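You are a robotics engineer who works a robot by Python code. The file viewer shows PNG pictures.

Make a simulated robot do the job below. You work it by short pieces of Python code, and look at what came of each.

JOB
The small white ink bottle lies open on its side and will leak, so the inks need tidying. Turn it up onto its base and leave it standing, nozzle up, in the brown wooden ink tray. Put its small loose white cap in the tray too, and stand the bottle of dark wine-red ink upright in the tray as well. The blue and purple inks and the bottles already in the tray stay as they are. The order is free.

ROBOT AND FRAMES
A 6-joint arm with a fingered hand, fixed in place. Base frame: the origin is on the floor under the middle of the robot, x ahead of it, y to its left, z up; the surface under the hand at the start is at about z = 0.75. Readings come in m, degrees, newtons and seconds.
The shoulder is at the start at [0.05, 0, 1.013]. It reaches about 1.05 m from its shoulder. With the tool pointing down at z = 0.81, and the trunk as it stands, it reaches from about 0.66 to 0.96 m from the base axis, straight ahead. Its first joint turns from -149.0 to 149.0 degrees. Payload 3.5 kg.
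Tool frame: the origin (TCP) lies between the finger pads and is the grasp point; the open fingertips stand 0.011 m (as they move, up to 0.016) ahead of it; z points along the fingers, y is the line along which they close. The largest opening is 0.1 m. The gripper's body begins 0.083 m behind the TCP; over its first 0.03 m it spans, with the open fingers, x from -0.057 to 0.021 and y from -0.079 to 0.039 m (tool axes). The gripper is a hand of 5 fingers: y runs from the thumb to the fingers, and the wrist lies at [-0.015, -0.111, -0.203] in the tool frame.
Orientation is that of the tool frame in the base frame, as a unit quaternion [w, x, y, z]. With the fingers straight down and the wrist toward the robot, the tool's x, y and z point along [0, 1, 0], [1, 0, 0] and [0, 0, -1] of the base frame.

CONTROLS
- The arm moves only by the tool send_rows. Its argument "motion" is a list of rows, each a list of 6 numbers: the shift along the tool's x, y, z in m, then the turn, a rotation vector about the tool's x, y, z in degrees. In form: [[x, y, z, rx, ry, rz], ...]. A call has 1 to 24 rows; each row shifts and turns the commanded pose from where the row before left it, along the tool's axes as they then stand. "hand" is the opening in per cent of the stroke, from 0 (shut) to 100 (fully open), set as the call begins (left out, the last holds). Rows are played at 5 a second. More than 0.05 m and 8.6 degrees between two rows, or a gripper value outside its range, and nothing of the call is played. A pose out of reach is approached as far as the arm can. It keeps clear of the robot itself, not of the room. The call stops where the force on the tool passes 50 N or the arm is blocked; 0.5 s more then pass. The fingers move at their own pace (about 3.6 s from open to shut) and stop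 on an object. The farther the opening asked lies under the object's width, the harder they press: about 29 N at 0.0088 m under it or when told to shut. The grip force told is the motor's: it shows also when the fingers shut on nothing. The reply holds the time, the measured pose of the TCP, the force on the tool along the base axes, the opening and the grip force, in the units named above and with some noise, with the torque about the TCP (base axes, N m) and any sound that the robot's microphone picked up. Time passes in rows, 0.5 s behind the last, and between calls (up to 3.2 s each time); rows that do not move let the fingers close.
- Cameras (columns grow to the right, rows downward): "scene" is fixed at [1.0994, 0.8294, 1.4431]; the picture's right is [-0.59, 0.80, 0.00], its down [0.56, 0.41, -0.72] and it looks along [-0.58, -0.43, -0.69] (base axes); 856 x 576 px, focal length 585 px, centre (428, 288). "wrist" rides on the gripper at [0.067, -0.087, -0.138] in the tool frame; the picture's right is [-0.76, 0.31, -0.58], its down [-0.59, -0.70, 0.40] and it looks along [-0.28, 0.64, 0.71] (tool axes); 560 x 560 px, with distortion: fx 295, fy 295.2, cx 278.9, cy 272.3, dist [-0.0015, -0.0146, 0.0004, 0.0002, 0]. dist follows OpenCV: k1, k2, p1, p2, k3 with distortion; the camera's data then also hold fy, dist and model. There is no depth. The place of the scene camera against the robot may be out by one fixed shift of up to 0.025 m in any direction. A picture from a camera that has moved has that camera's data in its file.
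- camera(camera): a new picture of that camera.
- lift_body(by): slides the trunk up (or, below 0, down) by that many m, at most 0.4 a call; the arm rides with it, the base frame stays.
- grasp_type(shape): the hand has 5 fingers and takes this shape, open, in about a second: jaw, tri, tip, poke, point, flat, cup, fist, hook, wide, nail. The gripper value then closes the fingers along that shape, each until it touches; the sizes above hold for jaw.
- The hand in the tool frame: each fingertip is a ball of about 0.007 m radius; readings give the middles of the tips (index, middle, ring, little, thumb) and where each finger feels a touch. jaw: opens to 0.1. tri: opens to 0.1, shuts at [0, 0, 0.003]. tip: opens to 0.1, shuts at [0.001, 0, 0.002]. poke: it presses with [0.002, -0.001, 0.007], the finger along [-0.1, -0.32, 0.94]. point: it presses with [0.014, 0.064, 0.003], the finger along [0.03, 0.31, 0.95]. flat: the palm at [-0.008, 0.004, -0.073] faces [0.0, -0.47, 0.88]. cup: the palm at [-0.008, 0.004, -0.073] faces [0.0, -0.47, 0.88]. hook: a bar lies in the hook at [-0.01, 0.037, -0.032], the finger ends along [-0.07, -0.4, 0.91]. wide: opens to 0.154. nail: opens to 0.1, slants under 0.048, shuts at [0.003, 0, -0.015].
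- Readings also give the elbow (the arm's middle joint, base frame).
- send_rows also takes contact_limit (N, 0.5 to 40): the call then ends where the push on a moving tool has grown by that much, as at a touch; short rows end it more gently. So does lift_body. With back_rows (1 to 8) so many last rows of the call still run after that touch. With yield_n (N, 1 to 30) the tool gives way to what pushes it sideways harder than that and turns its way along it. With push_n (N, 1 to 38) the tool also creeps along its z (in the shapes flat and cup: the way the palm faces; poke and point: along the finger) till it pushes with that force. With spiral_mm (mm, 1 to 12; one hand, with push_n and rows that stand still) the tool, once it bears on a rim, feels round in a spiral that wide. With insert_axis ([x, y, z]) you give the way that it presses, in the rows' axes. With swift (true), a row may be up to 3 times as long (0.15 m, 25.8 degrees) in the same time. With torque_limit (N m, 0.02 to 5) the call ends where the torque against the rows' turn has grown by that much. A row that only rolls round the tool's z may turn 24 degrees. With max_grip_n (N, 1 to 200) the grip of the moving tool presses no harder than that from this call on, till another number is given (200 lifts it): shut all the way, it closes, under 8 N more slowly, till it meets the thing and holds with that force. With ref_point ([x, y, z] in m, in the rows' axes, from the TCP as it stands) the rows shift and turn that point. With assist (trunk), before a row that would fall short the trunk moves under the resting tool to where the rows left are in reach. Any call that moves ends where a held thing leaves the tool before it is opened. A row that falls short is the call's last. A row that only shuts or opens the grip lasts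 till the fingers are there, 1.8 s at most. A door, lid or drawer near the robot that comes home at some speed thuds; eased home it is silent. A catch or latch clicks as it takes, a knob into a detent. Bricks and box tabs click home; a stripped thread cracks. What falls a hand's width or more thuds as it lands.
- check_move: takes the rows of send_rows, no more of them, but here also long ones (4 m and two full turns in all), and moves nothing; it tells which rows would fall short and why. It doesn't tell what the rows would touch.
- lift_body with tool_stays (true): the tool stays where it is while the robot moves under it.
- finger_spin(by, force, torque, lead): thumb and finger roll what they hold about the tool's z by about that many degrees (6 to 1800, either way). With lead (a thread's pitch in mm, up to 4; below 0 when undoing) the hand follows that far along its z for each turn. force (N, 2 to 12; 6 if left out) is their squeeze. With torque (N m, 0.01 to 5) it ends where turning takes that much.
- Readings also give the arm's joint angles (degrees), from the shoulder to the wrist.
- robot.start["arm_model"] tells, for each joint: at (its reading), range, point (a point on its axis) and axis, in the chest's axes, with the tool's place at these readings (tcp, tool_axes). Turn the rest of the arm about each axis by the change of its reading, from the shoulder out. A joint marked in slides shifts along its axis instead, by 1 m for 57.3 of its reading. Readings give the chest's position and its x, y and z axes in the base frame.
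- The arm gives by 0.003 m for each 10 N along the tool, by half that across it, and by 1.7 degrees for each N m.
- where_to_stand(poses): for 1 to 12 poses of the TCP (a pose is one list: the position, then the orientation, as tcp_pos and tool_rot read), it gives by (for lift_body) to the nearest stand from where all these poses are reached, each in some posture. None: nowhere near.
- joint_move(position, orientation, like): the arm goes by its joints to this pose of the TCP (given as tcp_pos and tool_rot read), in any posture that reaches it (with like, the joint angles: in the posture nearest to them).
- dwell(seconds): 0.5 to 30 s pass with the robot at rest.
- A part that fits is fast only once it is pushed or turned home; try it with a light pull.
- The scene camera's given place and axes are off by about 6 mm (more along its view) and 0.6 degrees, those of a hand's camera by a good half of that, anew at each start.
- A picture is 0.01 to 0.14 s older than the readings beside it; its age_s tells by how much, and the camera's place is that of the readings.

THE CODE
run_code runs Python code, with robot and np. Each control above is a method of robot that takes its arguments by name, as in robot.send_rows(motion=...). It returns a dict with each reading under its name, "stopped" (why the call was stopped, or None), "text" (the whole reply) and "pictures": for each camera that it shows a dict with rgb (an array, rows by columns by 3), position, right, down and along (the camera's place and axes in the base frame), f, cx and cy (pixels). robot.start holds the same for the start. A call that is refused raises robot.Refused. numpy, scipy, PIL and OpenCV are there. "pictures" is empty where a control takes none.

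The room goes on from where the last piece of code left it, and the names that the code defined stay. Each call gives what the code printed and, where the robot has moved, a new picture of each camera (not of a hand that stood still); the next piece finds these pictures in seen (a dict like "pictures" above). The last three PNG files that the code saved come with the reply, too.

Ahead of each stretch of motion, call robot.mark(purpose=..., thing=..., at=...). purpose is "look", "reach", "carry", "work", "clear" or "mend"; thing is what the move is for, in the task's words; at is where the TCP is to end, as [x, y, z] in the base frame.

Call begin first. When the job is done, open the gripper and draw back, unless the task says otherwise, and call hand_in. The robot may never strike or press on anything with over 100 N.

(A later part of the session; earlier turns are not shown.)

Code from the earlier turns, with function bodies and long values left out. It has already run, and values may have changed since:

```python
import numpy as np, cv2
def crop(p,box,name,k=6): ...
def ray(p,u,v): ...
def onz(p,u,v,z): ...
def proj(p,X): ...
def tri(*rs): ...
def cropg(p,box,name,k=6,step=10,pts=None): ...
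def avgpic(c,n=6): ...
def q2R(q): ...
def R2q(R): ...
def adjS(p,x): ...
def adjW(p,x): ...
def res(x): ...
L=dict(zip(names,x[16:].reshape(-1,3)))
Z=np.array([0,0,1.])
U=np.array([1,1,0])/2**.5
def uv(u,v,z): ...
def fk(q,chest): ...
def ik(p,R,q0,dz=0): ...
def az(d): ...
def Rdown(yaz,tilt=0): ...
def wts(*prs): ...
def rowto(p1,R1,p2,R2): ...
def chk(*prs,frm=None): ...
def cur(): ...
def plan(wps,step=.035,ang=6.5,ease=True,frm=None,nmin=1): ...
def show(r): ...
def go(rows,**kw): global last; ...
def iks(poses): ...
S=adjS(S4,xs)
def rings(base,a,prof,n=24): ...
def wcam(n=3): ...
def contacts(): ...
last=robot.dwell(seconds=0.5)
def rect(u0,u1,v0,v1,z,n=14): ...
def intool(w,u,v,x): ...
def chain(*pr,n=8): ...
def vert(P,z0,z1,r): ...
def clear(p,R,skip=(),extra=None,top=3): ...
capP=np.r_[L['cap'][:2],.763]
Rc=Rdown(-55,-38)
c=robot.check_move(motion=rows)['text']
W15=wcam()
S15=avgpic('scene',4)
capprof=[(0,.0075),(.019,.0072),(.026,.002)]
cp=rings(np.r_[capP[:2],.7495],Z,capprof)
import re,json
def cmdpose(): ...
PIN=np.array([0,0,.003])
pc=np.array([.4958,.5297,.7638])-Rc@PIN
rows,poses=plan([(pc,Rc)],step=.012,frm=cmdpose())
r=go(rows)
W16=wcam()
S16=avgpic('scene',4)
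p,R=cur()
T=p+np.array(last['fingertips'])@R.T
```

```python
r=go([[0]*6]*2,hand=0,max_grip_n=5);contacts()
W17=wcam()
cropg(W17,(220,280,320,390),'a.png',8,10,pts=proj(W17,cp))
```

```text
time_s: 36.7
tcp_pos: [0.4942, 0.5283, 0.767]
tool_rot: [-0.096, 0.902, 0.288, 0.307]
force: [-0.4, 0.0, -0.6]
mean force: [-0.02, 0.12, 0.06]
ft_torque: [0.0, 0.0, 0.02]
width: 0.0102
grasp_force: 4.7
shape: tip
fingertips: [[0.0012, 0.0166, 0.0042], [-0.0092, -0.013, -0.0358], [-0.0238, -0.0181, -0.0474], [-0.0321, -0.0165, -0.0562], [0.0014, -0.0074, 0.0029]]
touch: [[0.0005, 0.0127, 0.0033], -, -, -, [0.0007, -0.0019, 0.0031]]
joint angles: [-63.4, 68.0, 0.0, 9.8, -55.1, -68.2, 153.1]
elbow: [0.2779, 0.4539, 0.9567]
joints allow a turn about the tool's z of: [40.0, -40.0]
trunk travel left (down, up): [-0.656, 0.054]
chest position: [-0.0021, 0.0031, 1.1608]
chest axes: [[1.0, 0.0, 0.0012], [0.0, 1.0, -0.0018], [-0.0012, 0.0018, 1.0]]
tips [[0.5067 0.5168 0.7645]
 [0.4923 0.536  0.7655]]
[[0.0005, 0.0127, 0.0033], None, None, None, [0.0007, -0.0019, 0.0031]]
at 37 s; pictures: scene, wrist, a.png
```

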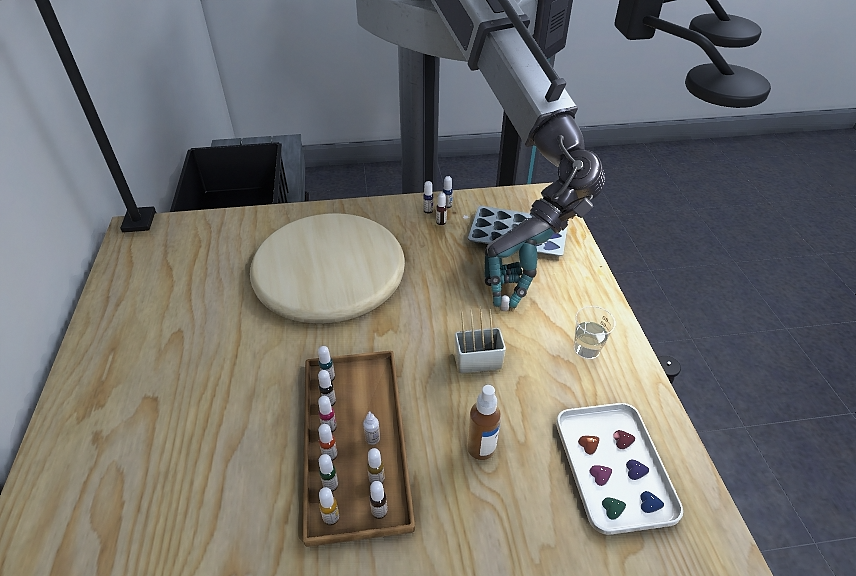

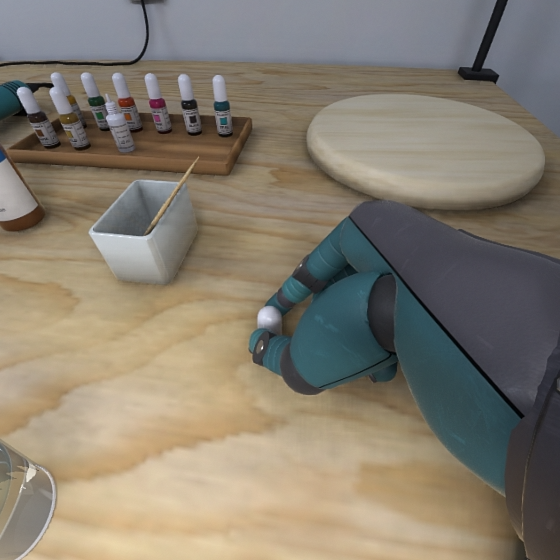

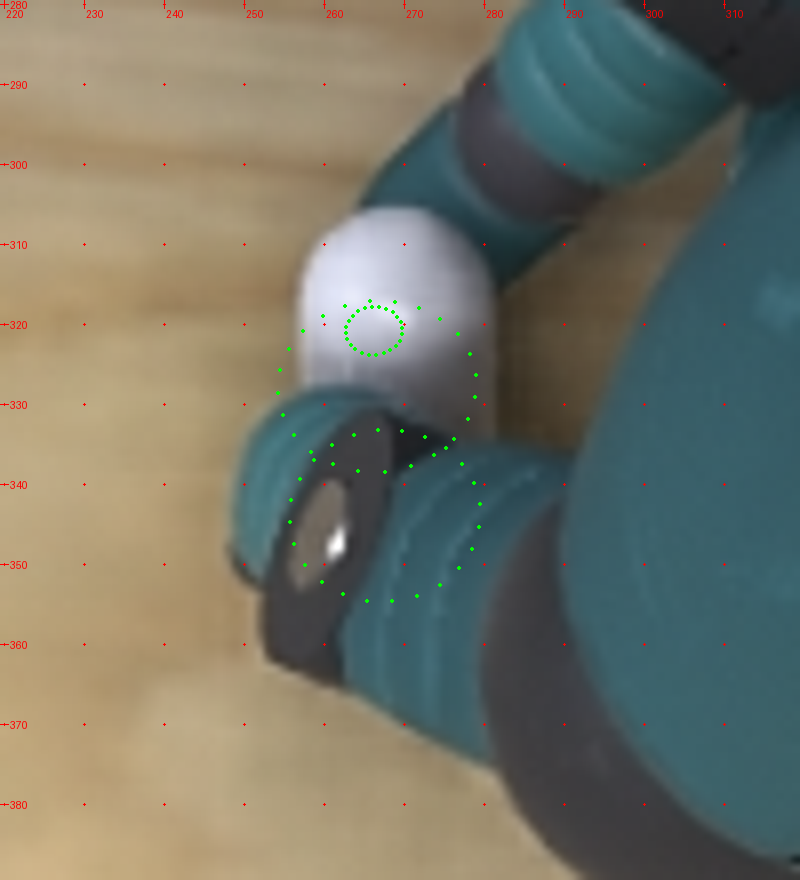

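```python
p,R=cur();pC,RC=p,R
up=R.T@Z;c0=np.array([.0006,.0054,.0032]);heldC=chain((*(c0-up*.009),.008),(*(c0+up*.004),.0075))
pt=uv(.888,-.210,.772)
rows,poses=plan([(p+Z*.04,Rc),(uv(.775,-.085,.872),Rc),(uv(.855,-.19,.86),Rc),(pt+Z*.03-U*.003,Rc)],step=.028,frm=cmdpose())
rows=[list(np.array(rows[0])*.35),list(np.array(rows[0])*.65)]+rows[1:]
rows=[[float(v) for v in r_] for r_ in rows]
c=robot.check_move(motion=rows)['text'];print(len(rows),c);assert 'every row' in c
for (p_,R_) in poses: print(p_,clear(p_,R_,extra=heldC,top=2))
assert min(clear(p_,R_,extra=heldC,top=1)[0][0] for p_,R_ in poses[2:])>.012
robot.mark(purpose='carry',thing='small loose white cap',at=[float(v) for v in pt])
r=go(rows)
W18=wcam();S18=avgpic('scene',4);p,R=cur()
c=proj(S,p).astype(int)
cropg(S18,(c[0]-60,c[1]-70,c[0]+60,c[1]+60),'b.png',8,10)
```

```text
17 every row is in reach
fingertips at the last pose, as now bent (base frame): [[0.786, 0.464, 0.8], [0.742, 0.47, 0.826], [0.724, 0.463, 0.825], [0.715, 0.455, 0.827], [0.772, 0.484, 0.801]]
[0.4939 0.5282 0.7655] [(0.004, 'thumb', 'table'), (0.0058, 'index', 'table')]
[0.4939 0.5282 0.7751] [(0.0136, 'thumb', 'table'), (0.0154, 'index', 'table')]
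[0.4941 0.5283 0.7957] [(0.0343, 'thumb', 'table'), (0.036, 'index', 'table')]
[0.4994 0.5261 0.8218] [(0.0556, 'index', 'picks'), (0.0602, 'held', 'picks')]
[0.518  0.5184 0.8402] [(0.0446, 'held', 'picks'), (0.0465, 'index', 'picks')]
[0.5403 0.5095 0.8535] [(0.0355, 'held', 'picks'), (0.042, 'thumb', 'picks')]
[0.5643 0.5007 0.8635] [(0.0323, 'held', 'picks'), (0.0353, 'thumb', 'picks')]
[0.5896 0.4925 0.8702] [(0.0311, 'held', 'picks'), (0.0364, 'thumb', 'picks')]
[0.6162 0.4863 0.8719] [(0.0357, 'thumb', 'picks'), (0.0388, 'held', 'picks')]
[0.6432 0.4814 0.8712] [(0.0436, 'thumb', 'picks'), (0.0558, 'held', 'picks')]
[0.6703 0.4771 0.8695] [(0.0581, 'thumb', 'picks'), (0.0694, 'ring', 'picks')]
[0.6974 0.4734 0.867 ] [(0.0767, 'thumb', 'picks'), (0.0798, 'thumb', 'box')]
[0.7245 0.4708 0.8632] [(0.0654, 'index', 'teal'), (0.0695, 'index', 'black')]
[0.7493 0.4707 0.8531] [(0.0453, 'index', 'black'), (0.0517, 'index', 'teal')]
[0.7636 0.4733 0.83  ] [(0.026, 'index', 'black'), (0.0381, 'middle', 'teal')]
[0.7712 0.4759 0.811 ] [(0.0181, 'index', 'black'), (0.028, 'middle', 'black')]
[0.7743 0.4773 0.802 ] [(0.015, 'index', 'black'), (0.024, 'middle', 'black')]
time_s: 40.7
tcp_pos: [0.7752, 0.4747, 0.8038]
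tool_rot: [-0.099, 0.901, 0.282, 0.315]
force: [-0.2, -0.3, -0.8]
ft_torque: [0.01, 0.03, 0.01]
width: 0.0102
grasp_force: 5.2
shape: tip
fingertips: [[0.0012, 0.0166, 0.0042], [-0.0079, -0.0149, -0.0456], [-0.0233, -0.0189, -0.0521], [-0.0326, -0.017, -0.0601], [0.0014, -0.0074, 0.0029]]
touch: [[0.0, 0.0122, 0.0027], -, -, -, [0.0009, -0.0024, 0.0024]]
joint angles: [-41.6, 74.2, 0.0, 16.1, -53.3, -54.7, 135.0]
elbow: [0.5258, 0.4204, 0.9825]
joints allow a turn about the tool's z of: [50.0, -70.0]
trunk travel left (down, up): [-0.656, 0.054]
chest position: [-0.0004, 0.0041, 1.1609]
chest axes: [[1.0, 0.0, 0.0006], [0.0, 1.0, -0.0017], [-0.0006, 0.0017, 1.0]]
at 41 s; pictures: scene, wrist, b.png
```

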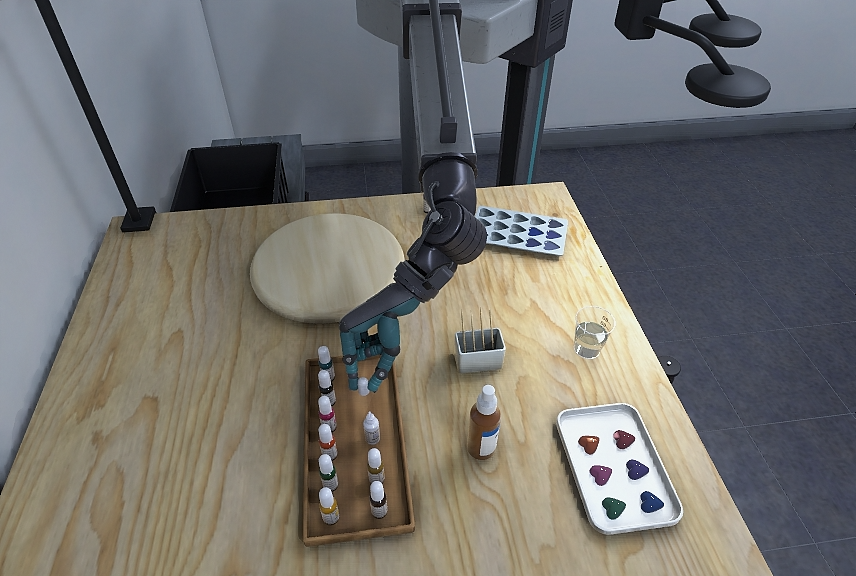

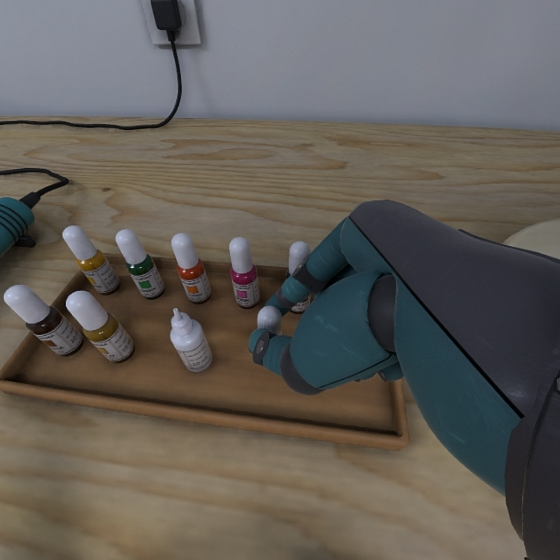

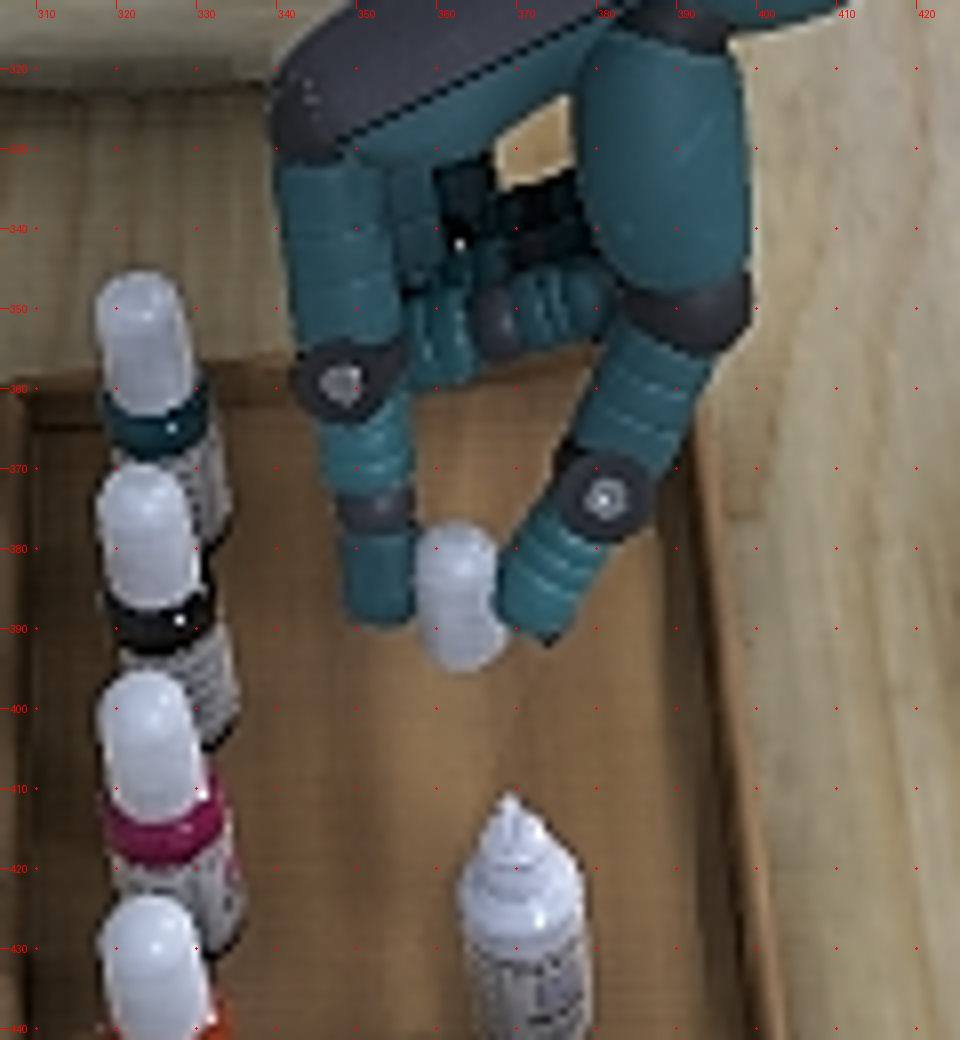

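```python
pt=uv(.892,-.209,.776)
rows,poses=plan([(pt,Rc)],step=.012,frm=cmdpose())
rows+=[rowto(pt,Rc,pt-Z*.001,Rc)]*8
c=robot.check_move(motion=rows)['text'];print(c,clear(pt-Z*.004,Rc));assert 'every row' in c
r=go(rows,contact_limit=1.5)
W19=wcam();S19=avgpic('scene',4);p,R=cur()
c=proj(S,p).astype(int)
cropg(S19,(c[0]-60,c[1]-70,c[0]+60,c[1]+60),'b.png',8,10)
```

```text
every row is in reach
fingertips at the last pose, as now bent (base frame): [[0.791, 0.471, 0.766], [0.742, 0.476, 0.799], [0.727, 0.47, 0.795], [0.718, 0.461, 0.796], [0.776, 0.491, 0.766]] [(0.0024, 'thumb', 'rim'), (0.0106, 'thumb', 'table'), (0.0123, 'index', 'table')]
time_s: 43.9
tcp_pos: [0.7794, 0.483, 0.7688]
tool_rot: [-0.097, 0.902, 0.283, 0.311]
force: [0.9, -0.6, 1.1]
ft_torque: [-0.02, 0.03, 0.0]
width: 0.0092
grasp_force: 5.4
shape: tip
fingertips: [[-0.0001, 0.0164, 0.0029], [-0.0082, -0.0156, -0.0475], [-0.0233, -0.0189, -0.0521], [-0.0326, -0.017, -0.0601], [0.0014, -0.0074, 0.0029]]
touch: [[0.0002, 0.0121, 0.003], -, -, -, [0.0009, -0.0022, 0.0035]]
joint angles: [-41.8, 72.0, 0.0, 17.2, -54.3, -53.8, 136.8]
elbow: [0.531, 0.43, 0.9493]
joints allow a turn about the tool's z of: [30.0, -70.0]
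trunk travel left (down, up): [-0.656, 0.054]
chest position: [-0.0004, 0.0041, 1.1609]
chest axes: [[1.0, 0.0, 0.0006], [0.0, 1.0, -0.0017], [-0.0006, 0.0017, 1.0]]
at 44 s; pictures: scene, wrist, b.png
```

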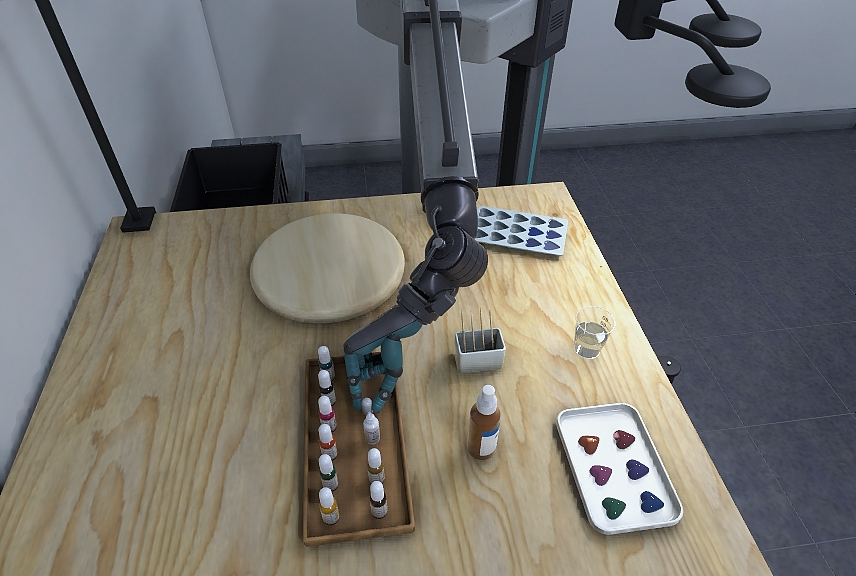

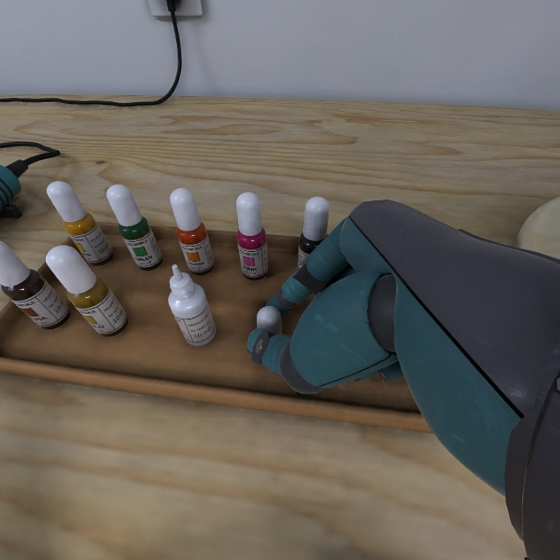

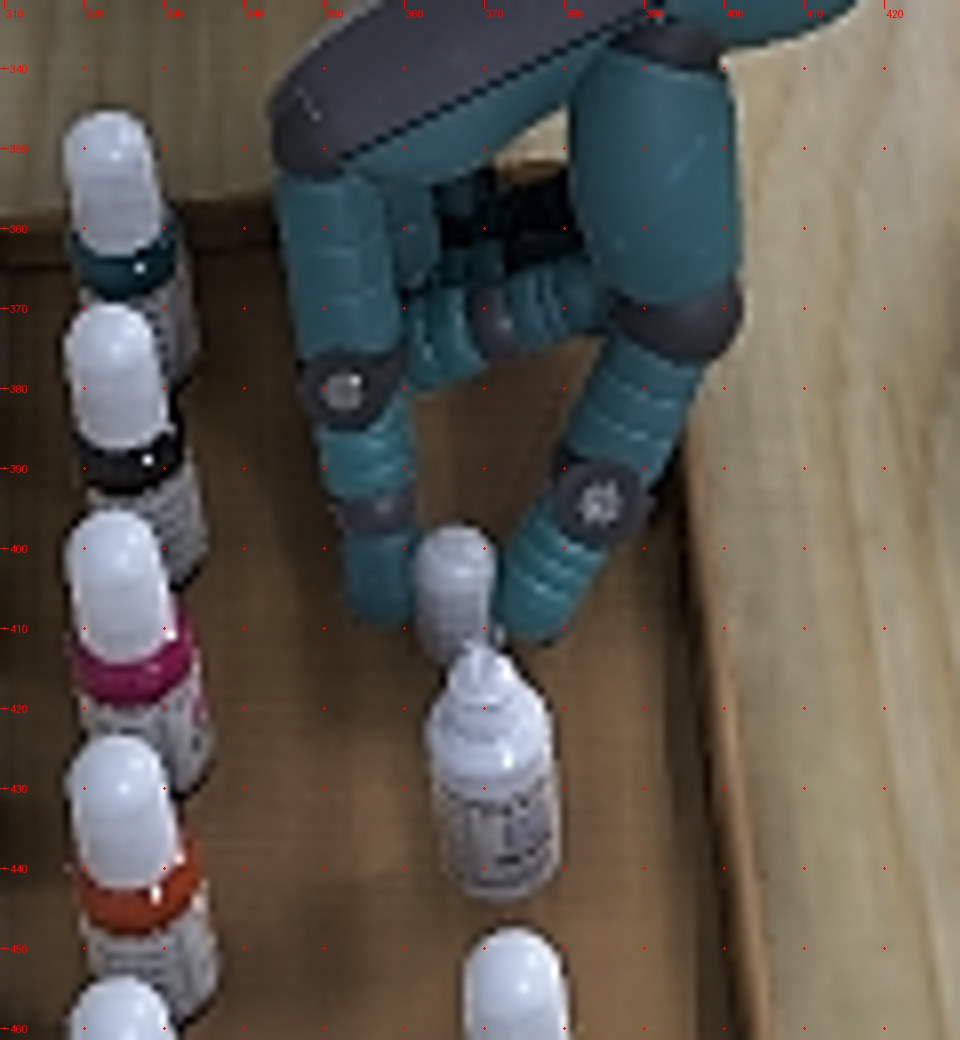

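```python
cropg(W19,(160,175,340,370),'a.png',6,10,pts=proj(W19,np.array([L[k] for k in('orange','pink','black')])))
print('cap dome',tri(ray(S,366.5,402.3),ray(W19,269.3,317.8)),'white tip',tri(ray(S,369.3,411.3),ray(W19,175,267)))
print('cap dome on table',tri(ray(S,508.8,299.8),ray(W16,266.8,327.5)))
p,R=cur()
Rw=Rdown(-38,16);winP=np.r_[L['wine'][:2],.799];pwn=winP-Rw@PIN
rows,poses=plan([(p-R[:,2]*.03+Z*.015,R),(uv(.81,-.185,.862),Rdown(-52,-28)),(pwn+U*.09+Z*.065,Rdown(-40,10)),(pwn+Z*.04+U*.012,Rw)],step=.036,frm=cmdpose())
c=robot.check_move(motion=rows)['text'];print(len(rows),c)
for (p_,R_),q in zip(poses,iks(poses)): print(p_,q.round(),clear(p_,R_,top=2))
print(clear(pwn,Rw,top=6))
```

```text
cap dome (array([0.784 , 0.4802, 0.7722]), [np.float64(8.681322399453647e-05), np.float64(8.681322399459693e-05)]) white tip (array([0.8124, 0.5144, 0.8149]), [np.float64(0.0005908439500815096), np.float64(0.0005908439500813243)])
cap dome on table (array([0.4955, 0.5306, 0.7691]), [np.float64(0.00014133985478842958), np.float64(0.0001413398547885234)])
16 every row is in reach
fingertips at the last pose, as now bent (base frame): [[0.399, 0.306, 0.841], [0.378, 0.33, 0.891], [0.367, 0.323, 0.9], [0.364, 0.316, 0.91], [0.38, 0.322, 0.841]]
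[0.779  0.4829 0.7681] [-42.  72.   0.  17. -55. -54. 137.] [(-0.0004, 'thumb', 'rim'), (0.0067, 'thumb', 'table')]
[0.776  0.4804 0.7795] [-42.  73.   0.  17. -54. -54. 136.] [(0.0084, 'thumb', 'rim'), (0.0131, 'index', 'black')]
[0.7668 0.4741 0.8027] [-42.  74.   0.  16. -53. -55. 135.] [(0.0191, 'index', 'black'), (0.027, 'middle', 'teal')]
[0.7488 0.4634 0.8299] [-42.  76.   0.  14. -51. -57. 131.] [(0.0323, 'index', 'black'), (0.0349, 'index', 'teal')]
[0.726  0.4517 0.8526] [-42.  78.   0.  13. -47. -61. 124.] [(0.046, 'index', 'teal'), (0.0585, 'index', 'black')]
[0.6962 0.4393 0.8624] [-43.  80.   0.  12. -44. -64. 118.] [(0.0665, 'index', 'teal'), (0.0844, 'thumb', 'picks')]
[0.6633 0.4297 0.8637] [-44.  80.   0.  11. -42. -68. 114.] [(0.0706, 'thumb', 'picks'), (0.0856, 'thumb', 'box')]
[0.6297 0.4222 0.8647] [-45.  81.   0.  10. -41. -72. 109.] [(0.0678, 'thumb', 'picks'), (0.089, 'thumb', 'box')]
[0.596  0.4156 0.8654] [-47.  81.   0.   9. -39. -76. 106.] [(0.0764, 'thumb', 'picks'), (0.1027, 'thumb', 'box')]
[0.5623 0.4092 0.866 ] [-49.  81.   0.   8. -38. -80. 102.] [(0.0961, 'thumb', 'picks'), (0.1039, 'thumb', 'table')]
[0.5286 0.4023 0.8664] [-50.  81.   0.   7. -38. -84.  99.] [(0.1043, 'thumb', 'table'), (0.1057, 'index', 'table')]
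[0.4953 0.3939 0.8667] [-52.  81.   0.   7. -37. -88.  97.] [(0.1046, 'thumb', 'table'), (0.1059, 'index', 'table')]
[0.4626 0.3832 0.8669] [-54.  81.   0.   6. -36. -92.  95.] [(0.0966, 'thumb', 'mould'), (0.1049, 'thumb', 'table')]
[0.432 0.368 0.866] [-56.  80.   0.   5. -36. -94.  93.] [(0.0805, 'thumb', 'wine'), (0.0847, 'index', 'wine')]
[0.408  0.3456 0.8561] [-56.  79.   0.   3. -36. -95.  93.] [(0.0504, 'thumb', 'wine'), (0.0533, 'index', 'wine')]
[0.3929 0.3272 0.8464] [-57.  77.   0.   2. -36. -95.  92.] [(0.0291, 'thumb', 'wine'), (0.0322, 'index', 'wine')]
[0.386  0.3184 0.8419] [-57.  77.   0.   2. -36. -95.  92.] [(0.021, 'thumb', 'wine'), (0.0246, 'index', 'wine')]
[(0.0006, 'middle', 'wine'), (0.006, 'thumb', 'wine'), (0.0086, 'index', 'wine'), (0.0167, 'ring', 'wine'), (0.0248, 'ring', 'purple'), (0.0279, 'index', 'purple')]
at 44 s; pictures: scene, wrist, a.png
```

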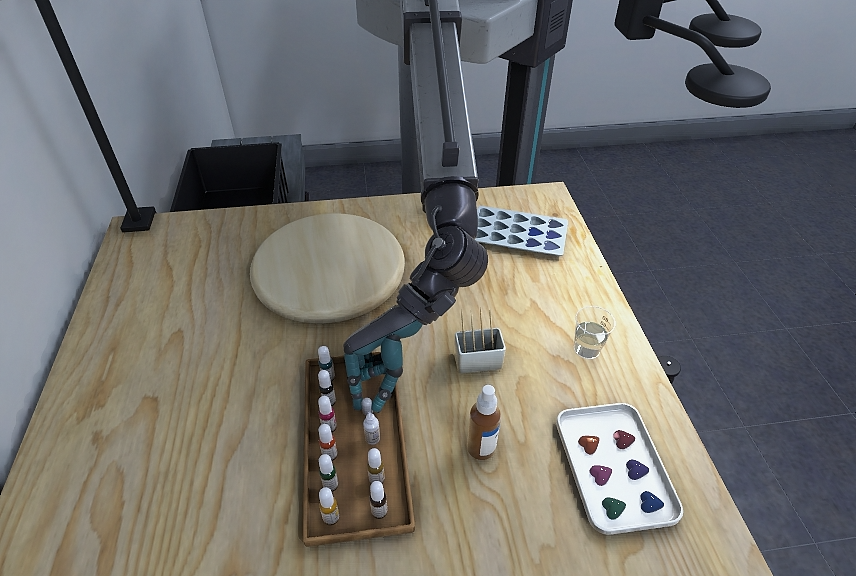

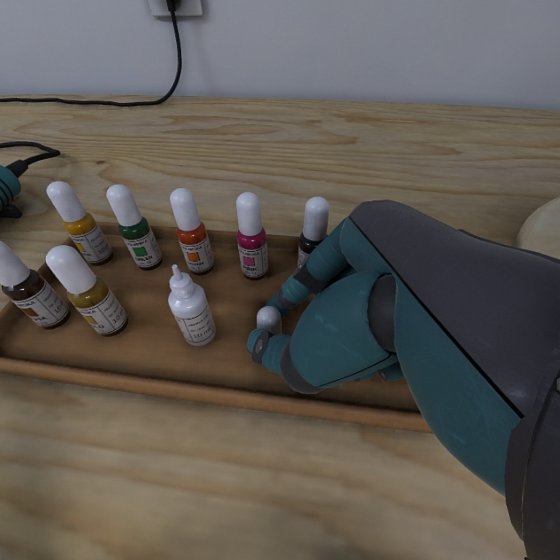

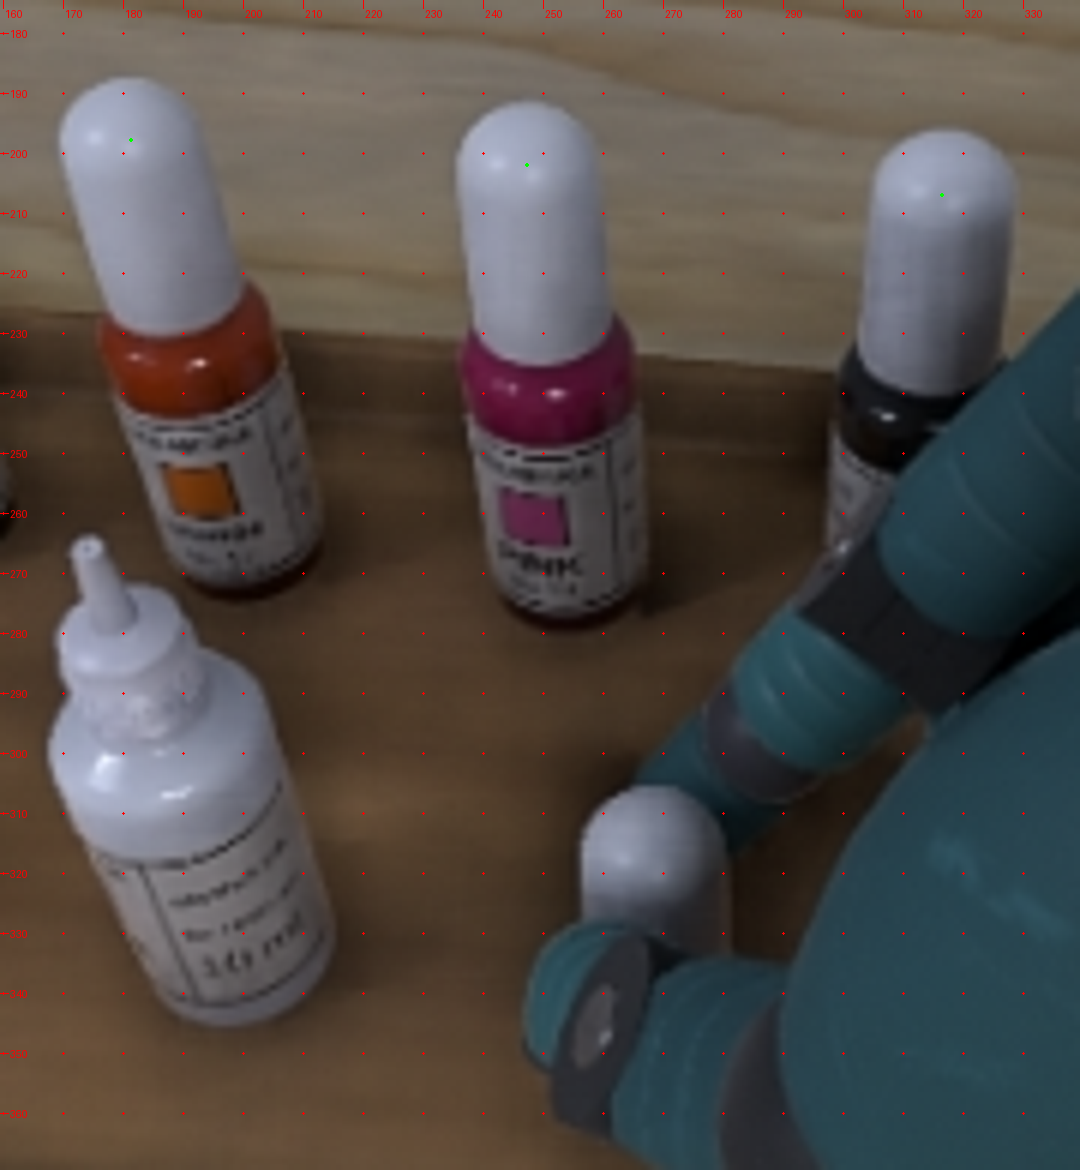

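```python
robot.mark(purpose='clear',thing='small loose white cap',at=[float(v) for v in poses[3][0]])
r=go([[0]*6],hand=26)
assert r['width']>.022
winP=np.r_[L['wine'][:2],.8015];pwn=winP-Rw@PIN
robot.mark(purpose='reach',thing='bottle of dark wine-red ink',at=[float(v) for v in pwn])
r=go(rows)
W20=wcam();S20=avgpic('scene',4)
bprof=[(0,.01),(.035,.01),(.042,.0075),(.0605,.0072),(.0675,.002)]
wp=rings(np.r_[L['wine'][:2],.7495],Z,bprof)
cropg(W20,(170,260,340,430),'a.png',6,10,pts=proj(W20,wp))
cropg(S20,(295,335,425,550),'c.png',5,10)
```

```text
time_s: 45.6
tcp_pos: [0.7801, 0.4824, 0.7676]
tool_rot: [-0.097, 0.902, 0.283, 0.311]
force: [-0.2, 0.2, -1.2]
mean force: [-0.01, -0.04, -0.11]
ft_torque: [0.0, 0.0, 0.01]
width: 0.0258
grasp_force: 0.1
shape: tip
fingertips: [[-0.0003, 0.0199, 0.0037], [-0.0082, -0.0119, -0.0349], [-0.0238, -0.0169, -0.0412], [-0.0328, -0.0158, -0.0502], [-0.0002, -0.0212, 0.0031]]
joint angles: [-41.7, 72.0, 0.0, 17.3, -54.3, -53.8, 136.8]
elbow: [0.5341, 0.4283, 0.95]
joints allow a turn about the tool's z of: [30.0, -70.0]
trunk travel left (down, up): [-0.656, 0.054]
chest position: [-0.0004, 0.0041, 1.1609]
chest axes: [[1.0, 0.0, 0.0006], [0.0, 1.0, -0.0017], [-0.0006, 0.0017, 1.0]]
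time_s: 49.3
tcp_pos: [0.3849, 0.3178, 0.8451]
tool_rot: [0.06, 0.89, 0.435, -0.124]
force: [0.7, 0.2, 0.0]
ft_torque: [-0.03, -0.02, 0.02]
width: 0.0253
grasp_force: 0.1
shape: tip
fingertips: [[-0.0003, 0.0199, 0.0037], [-0.009, -0.0119, -0.032], [-0.0229, -0.0174, -0.0402], [-0.0332, -0.0154, -0.0489], [-0.0002, -0.0212, 0.0031]]
joint angles: [-56.6, 76.8, 0.0, 1.8, -35.6, -94.6, 91.9]
elbow: [0.2741, 0.3345, 1.0648]
joints allow a turn about the tool's z of: [30.0, -10.0]
trunk travel left (down, up): [-0.656, 0.054]
chest position: [-0.0012, 0.0013, 1.1604]
chest axes: [[1.0, 0.0, 0.0012], [0.0, 1.0, -0.0015], [-0.0012, 0.0015, 1.0]]
at 49 s; pictures: scene, wrist, a.png, c.png
```

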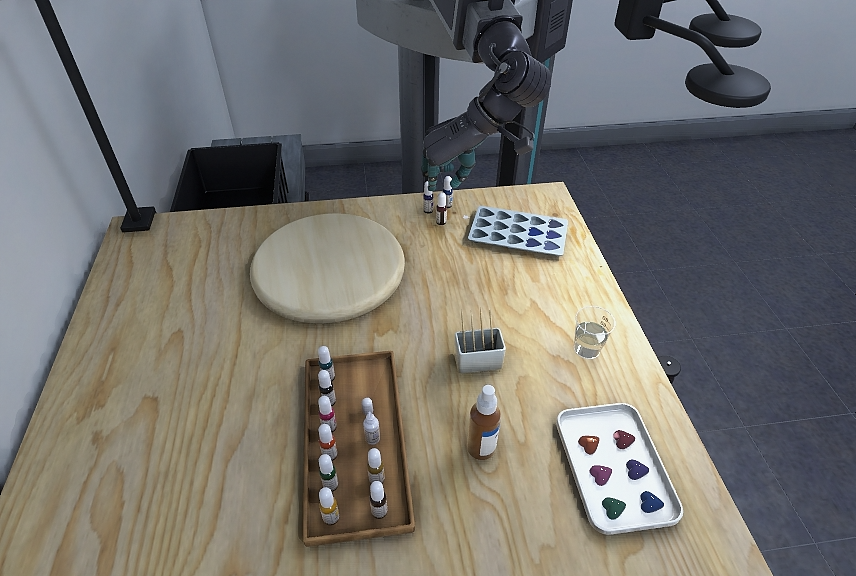

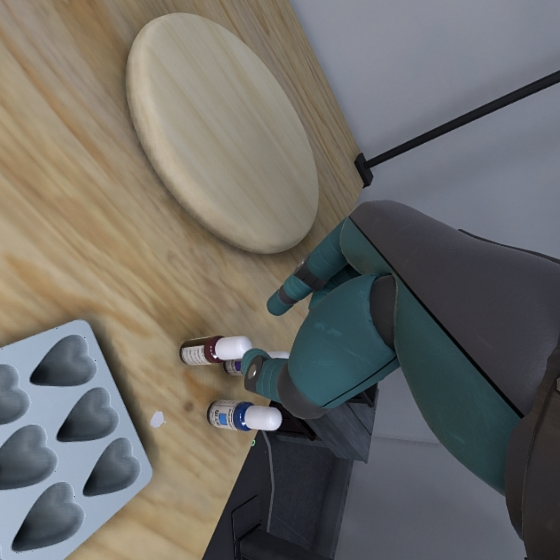

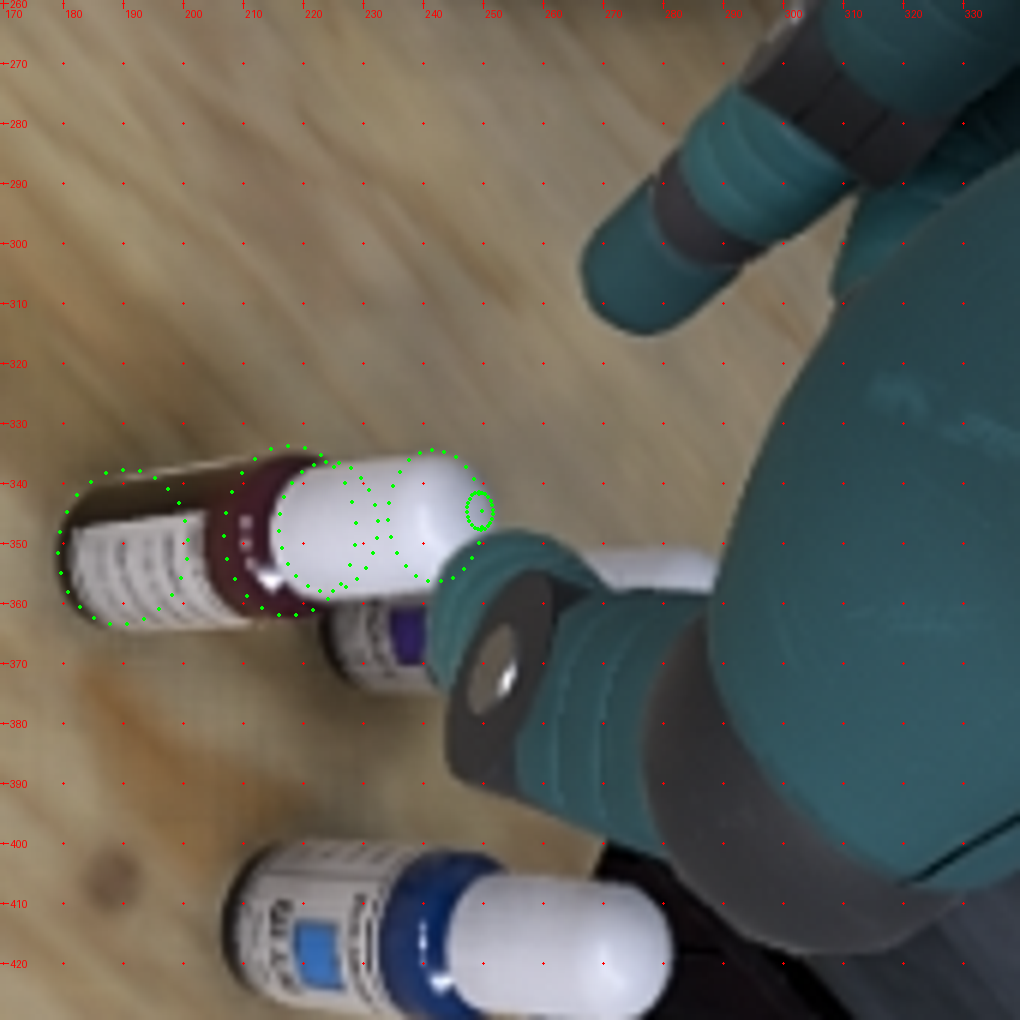

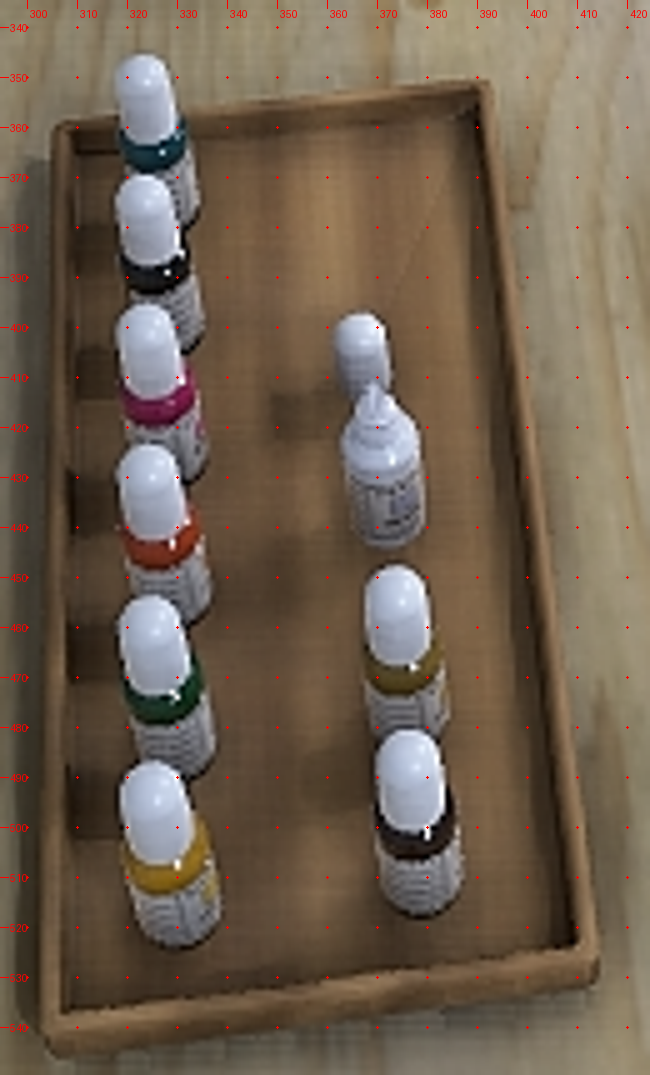

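```python
X,e=tri(ray(S,441.6,195.7),ray(W20,240.5,346.8));print(X,e)
winP=np.r_[X[:2],.8015];pwn=winP-Rw@(PIN+[0,.001,0])
rows,poses=plan([(pwn+Z*.02+U*.003,Rw),(pwn,Rw)],step=.011,frm=cmdpose())
c=robot.check_move(motion=rows)['text'];print(len(rows),c);assert 'every row' in c
r=go(rows,hand=33)
W21=wcam();S21=avgpic('scene',4);p,R=cur();T=p+np.array(last['fingertips'])@R.T;print(winP,T[[0,4]].mean(0))
wp=rings(np.r_[X[:2],.7495],Z,bprof)
cropg(W21,(190,280,320,390),'a.png',8,10,pts=proj(W21,np.r_[wp,T[[0,4]]]))
cropg(S21,(410,170,475,230),'b.png',14,5,pts=proj(S,np.r_[T[[0,4]]]))
```

```text
[0.3761 0.3089 0.8087] [np.float64(0.0006262613376077196), np.float64(0.0006262613376076175)]
4 every row is in reach
fingertips at the last pose, as now bent (base frame): [[0.39, 0.297, 0.8], [0.366, 0.318, 0.838], [0.356, 0.312, 0.85], [0.353, 0.305, 0.861], [0.358, 0.322, 0.802]]
time_s: 50.4
tcp_pos: [0.376, 0.311, 0.8034]
tool_rot: [0.062, 0.889, 0.436, -0.128]
force: [-0.1, 0.0, 0.7]
ft_torque: [0.02, 0.03, 0.01]
width: 0.0299
grasp_force: 0.0
shape: tip
fingertips: [[-0.0002, 0.0228, 0.0042], [-0.009, -0.0119, -0.032], [-0.0229, -0.0174, -0.0402], [-0.0332, -0.0154, -0.0489], [0.0002, -0.0249, 0.0028]]
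joint angles: [-57.1, 72.1, 0.0, 1.9, -35.2, -91.5, 94.7]
elbow: [0.2624, 0.3324, 1.0338]
joints allow a turn about the tool's z of: [40.0, -10.0]
trunk travel left (down, up): [-0.656, 0.054]
chest position: [-0.0012, 0.0013, 1.1604]
chest axes: [[1.0, 0.0, 0.0012], [0.0, 1.0, -0.0015], [-0.0012, 0.0015, 1.0]]
[0.3761 0.3089 0.8015] [0.3746 0.3109 0.8   ]
at 50 s; pictures: scene, wrist, a.png, b.png
```

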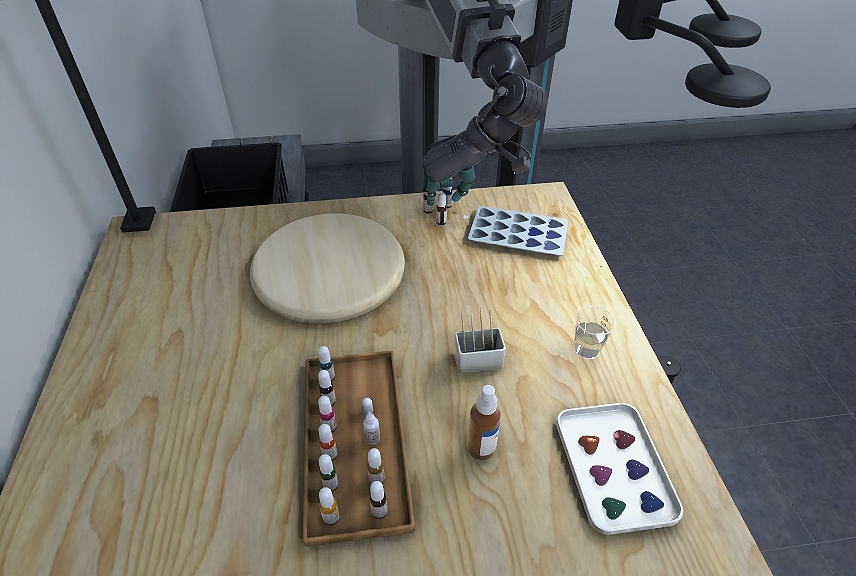

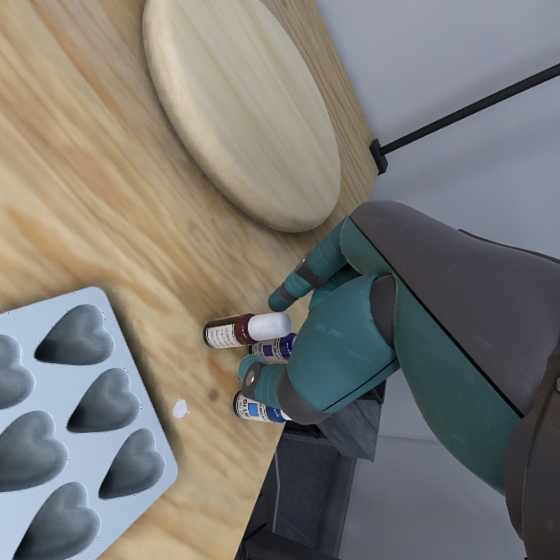

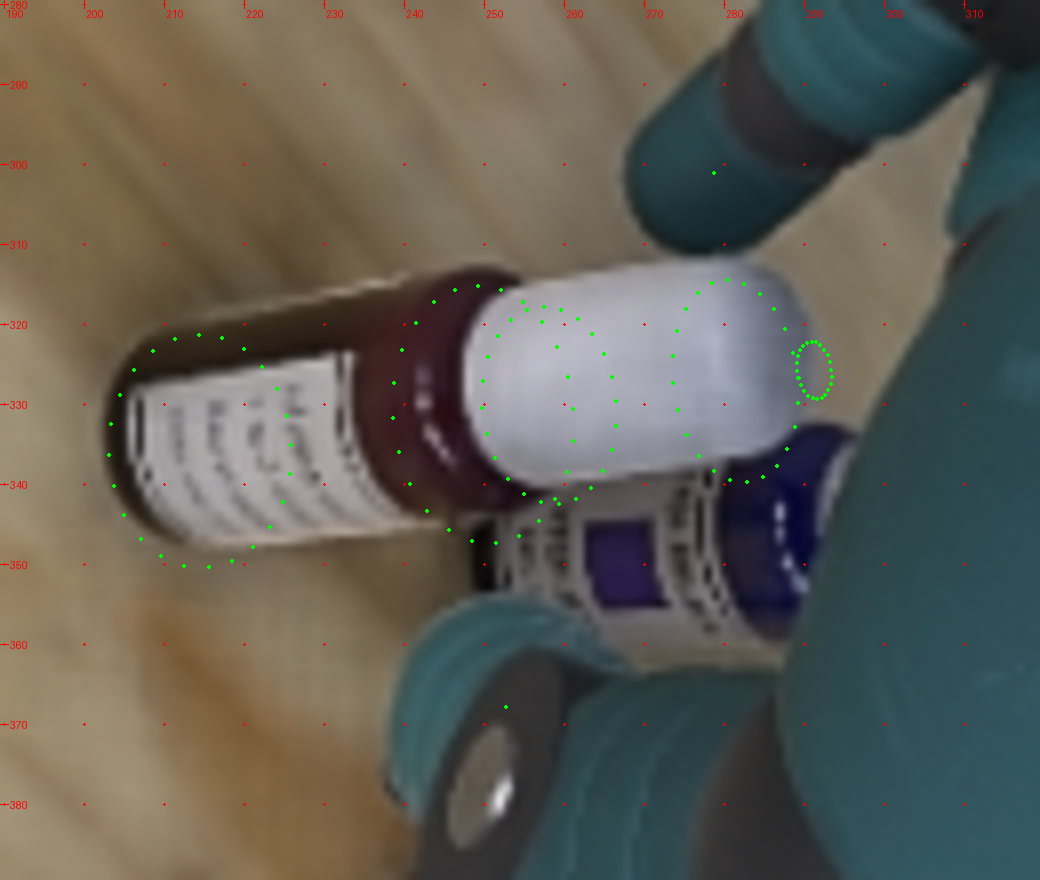

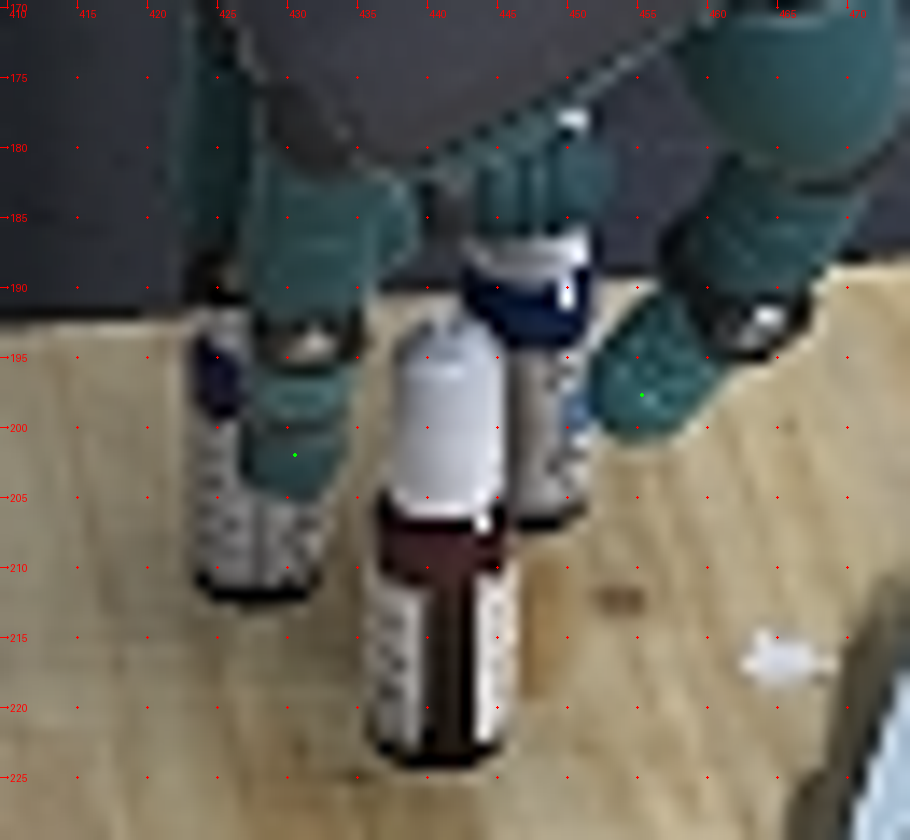

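```python
p,R=cur();X,e=tri(ray(S,441.6,195.7),ray(W21,278.8,324.2));print(X,e,R.T@(np.r_[X[:2],.8]-p))
r=go([[0]*6]*2,hand=0,max_grip_n=4);contacts()
W22=wcam();S22=avgpic('scene',4)
wp=rings(np.r_[X[:2],X[2]-.0595],Z,bprof)
cropg(W22,(190,280,320,390),'a.png',8,10,pts=proj(W22,wp))
```

```text
[0.3777 0.31   0.8099] [np.float64(0.000758708461640521), np.float64(0.0007587084616405321)] [0.0012 0.002  0.0032]
time_s: 52.5
tcp_pos: [0.3759, 0.311, 0.8037]
tool_rot: [0.061, 0.889, 0.435, -0.128]
force: [0.0, -0.1, 0.1]
mean force: [0.25, -0.1, -0.01]
ft_torque: [0.0, -0.02, 0.05]
width: 0.0182
grasp_force: 2.6
shape: tip
fingertips: [[0.0003, 0.015, 0.0032], [-0.0078, -0.0134, -0.0384], [-0.0229, -0.0191, -0.0467], [-0.0318, -0.0176, -0.0552], [0.0001, -0.0127, 0.0031]]
touch: [[0.0012, 0.0091, 0.0032], -, -, -, [0.0025, -0.0055, 0.0033]]
joint angles: [-57.1, 72.2, 0.0, 1.9, -35.2, -91.5, 94.7]
elbow: [0.2637, 0.3324, 1.0368]
joints allow a turn about the tool's z of: [40.0, -10.0]
trunk travel left (down, up): [-0.656, 0.054]
chest position: [-0.0013, 0.0013, 1.1604]
chest axes: [[1.0, 0.0, 0.0012], [0.0, 1.0, -0.0015], [-0.0012, 0.0015, 1.0]]
tips [[0.3874 0.3013 0.8005]
 [0.3654 0.3182 0.8007]]
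[[0.0012, 0.0091, 0.0032], None, None, None, [0.0025, -0.0055, 0.0033]]
at 53 s; pictures: scene, wrist, a.png
```

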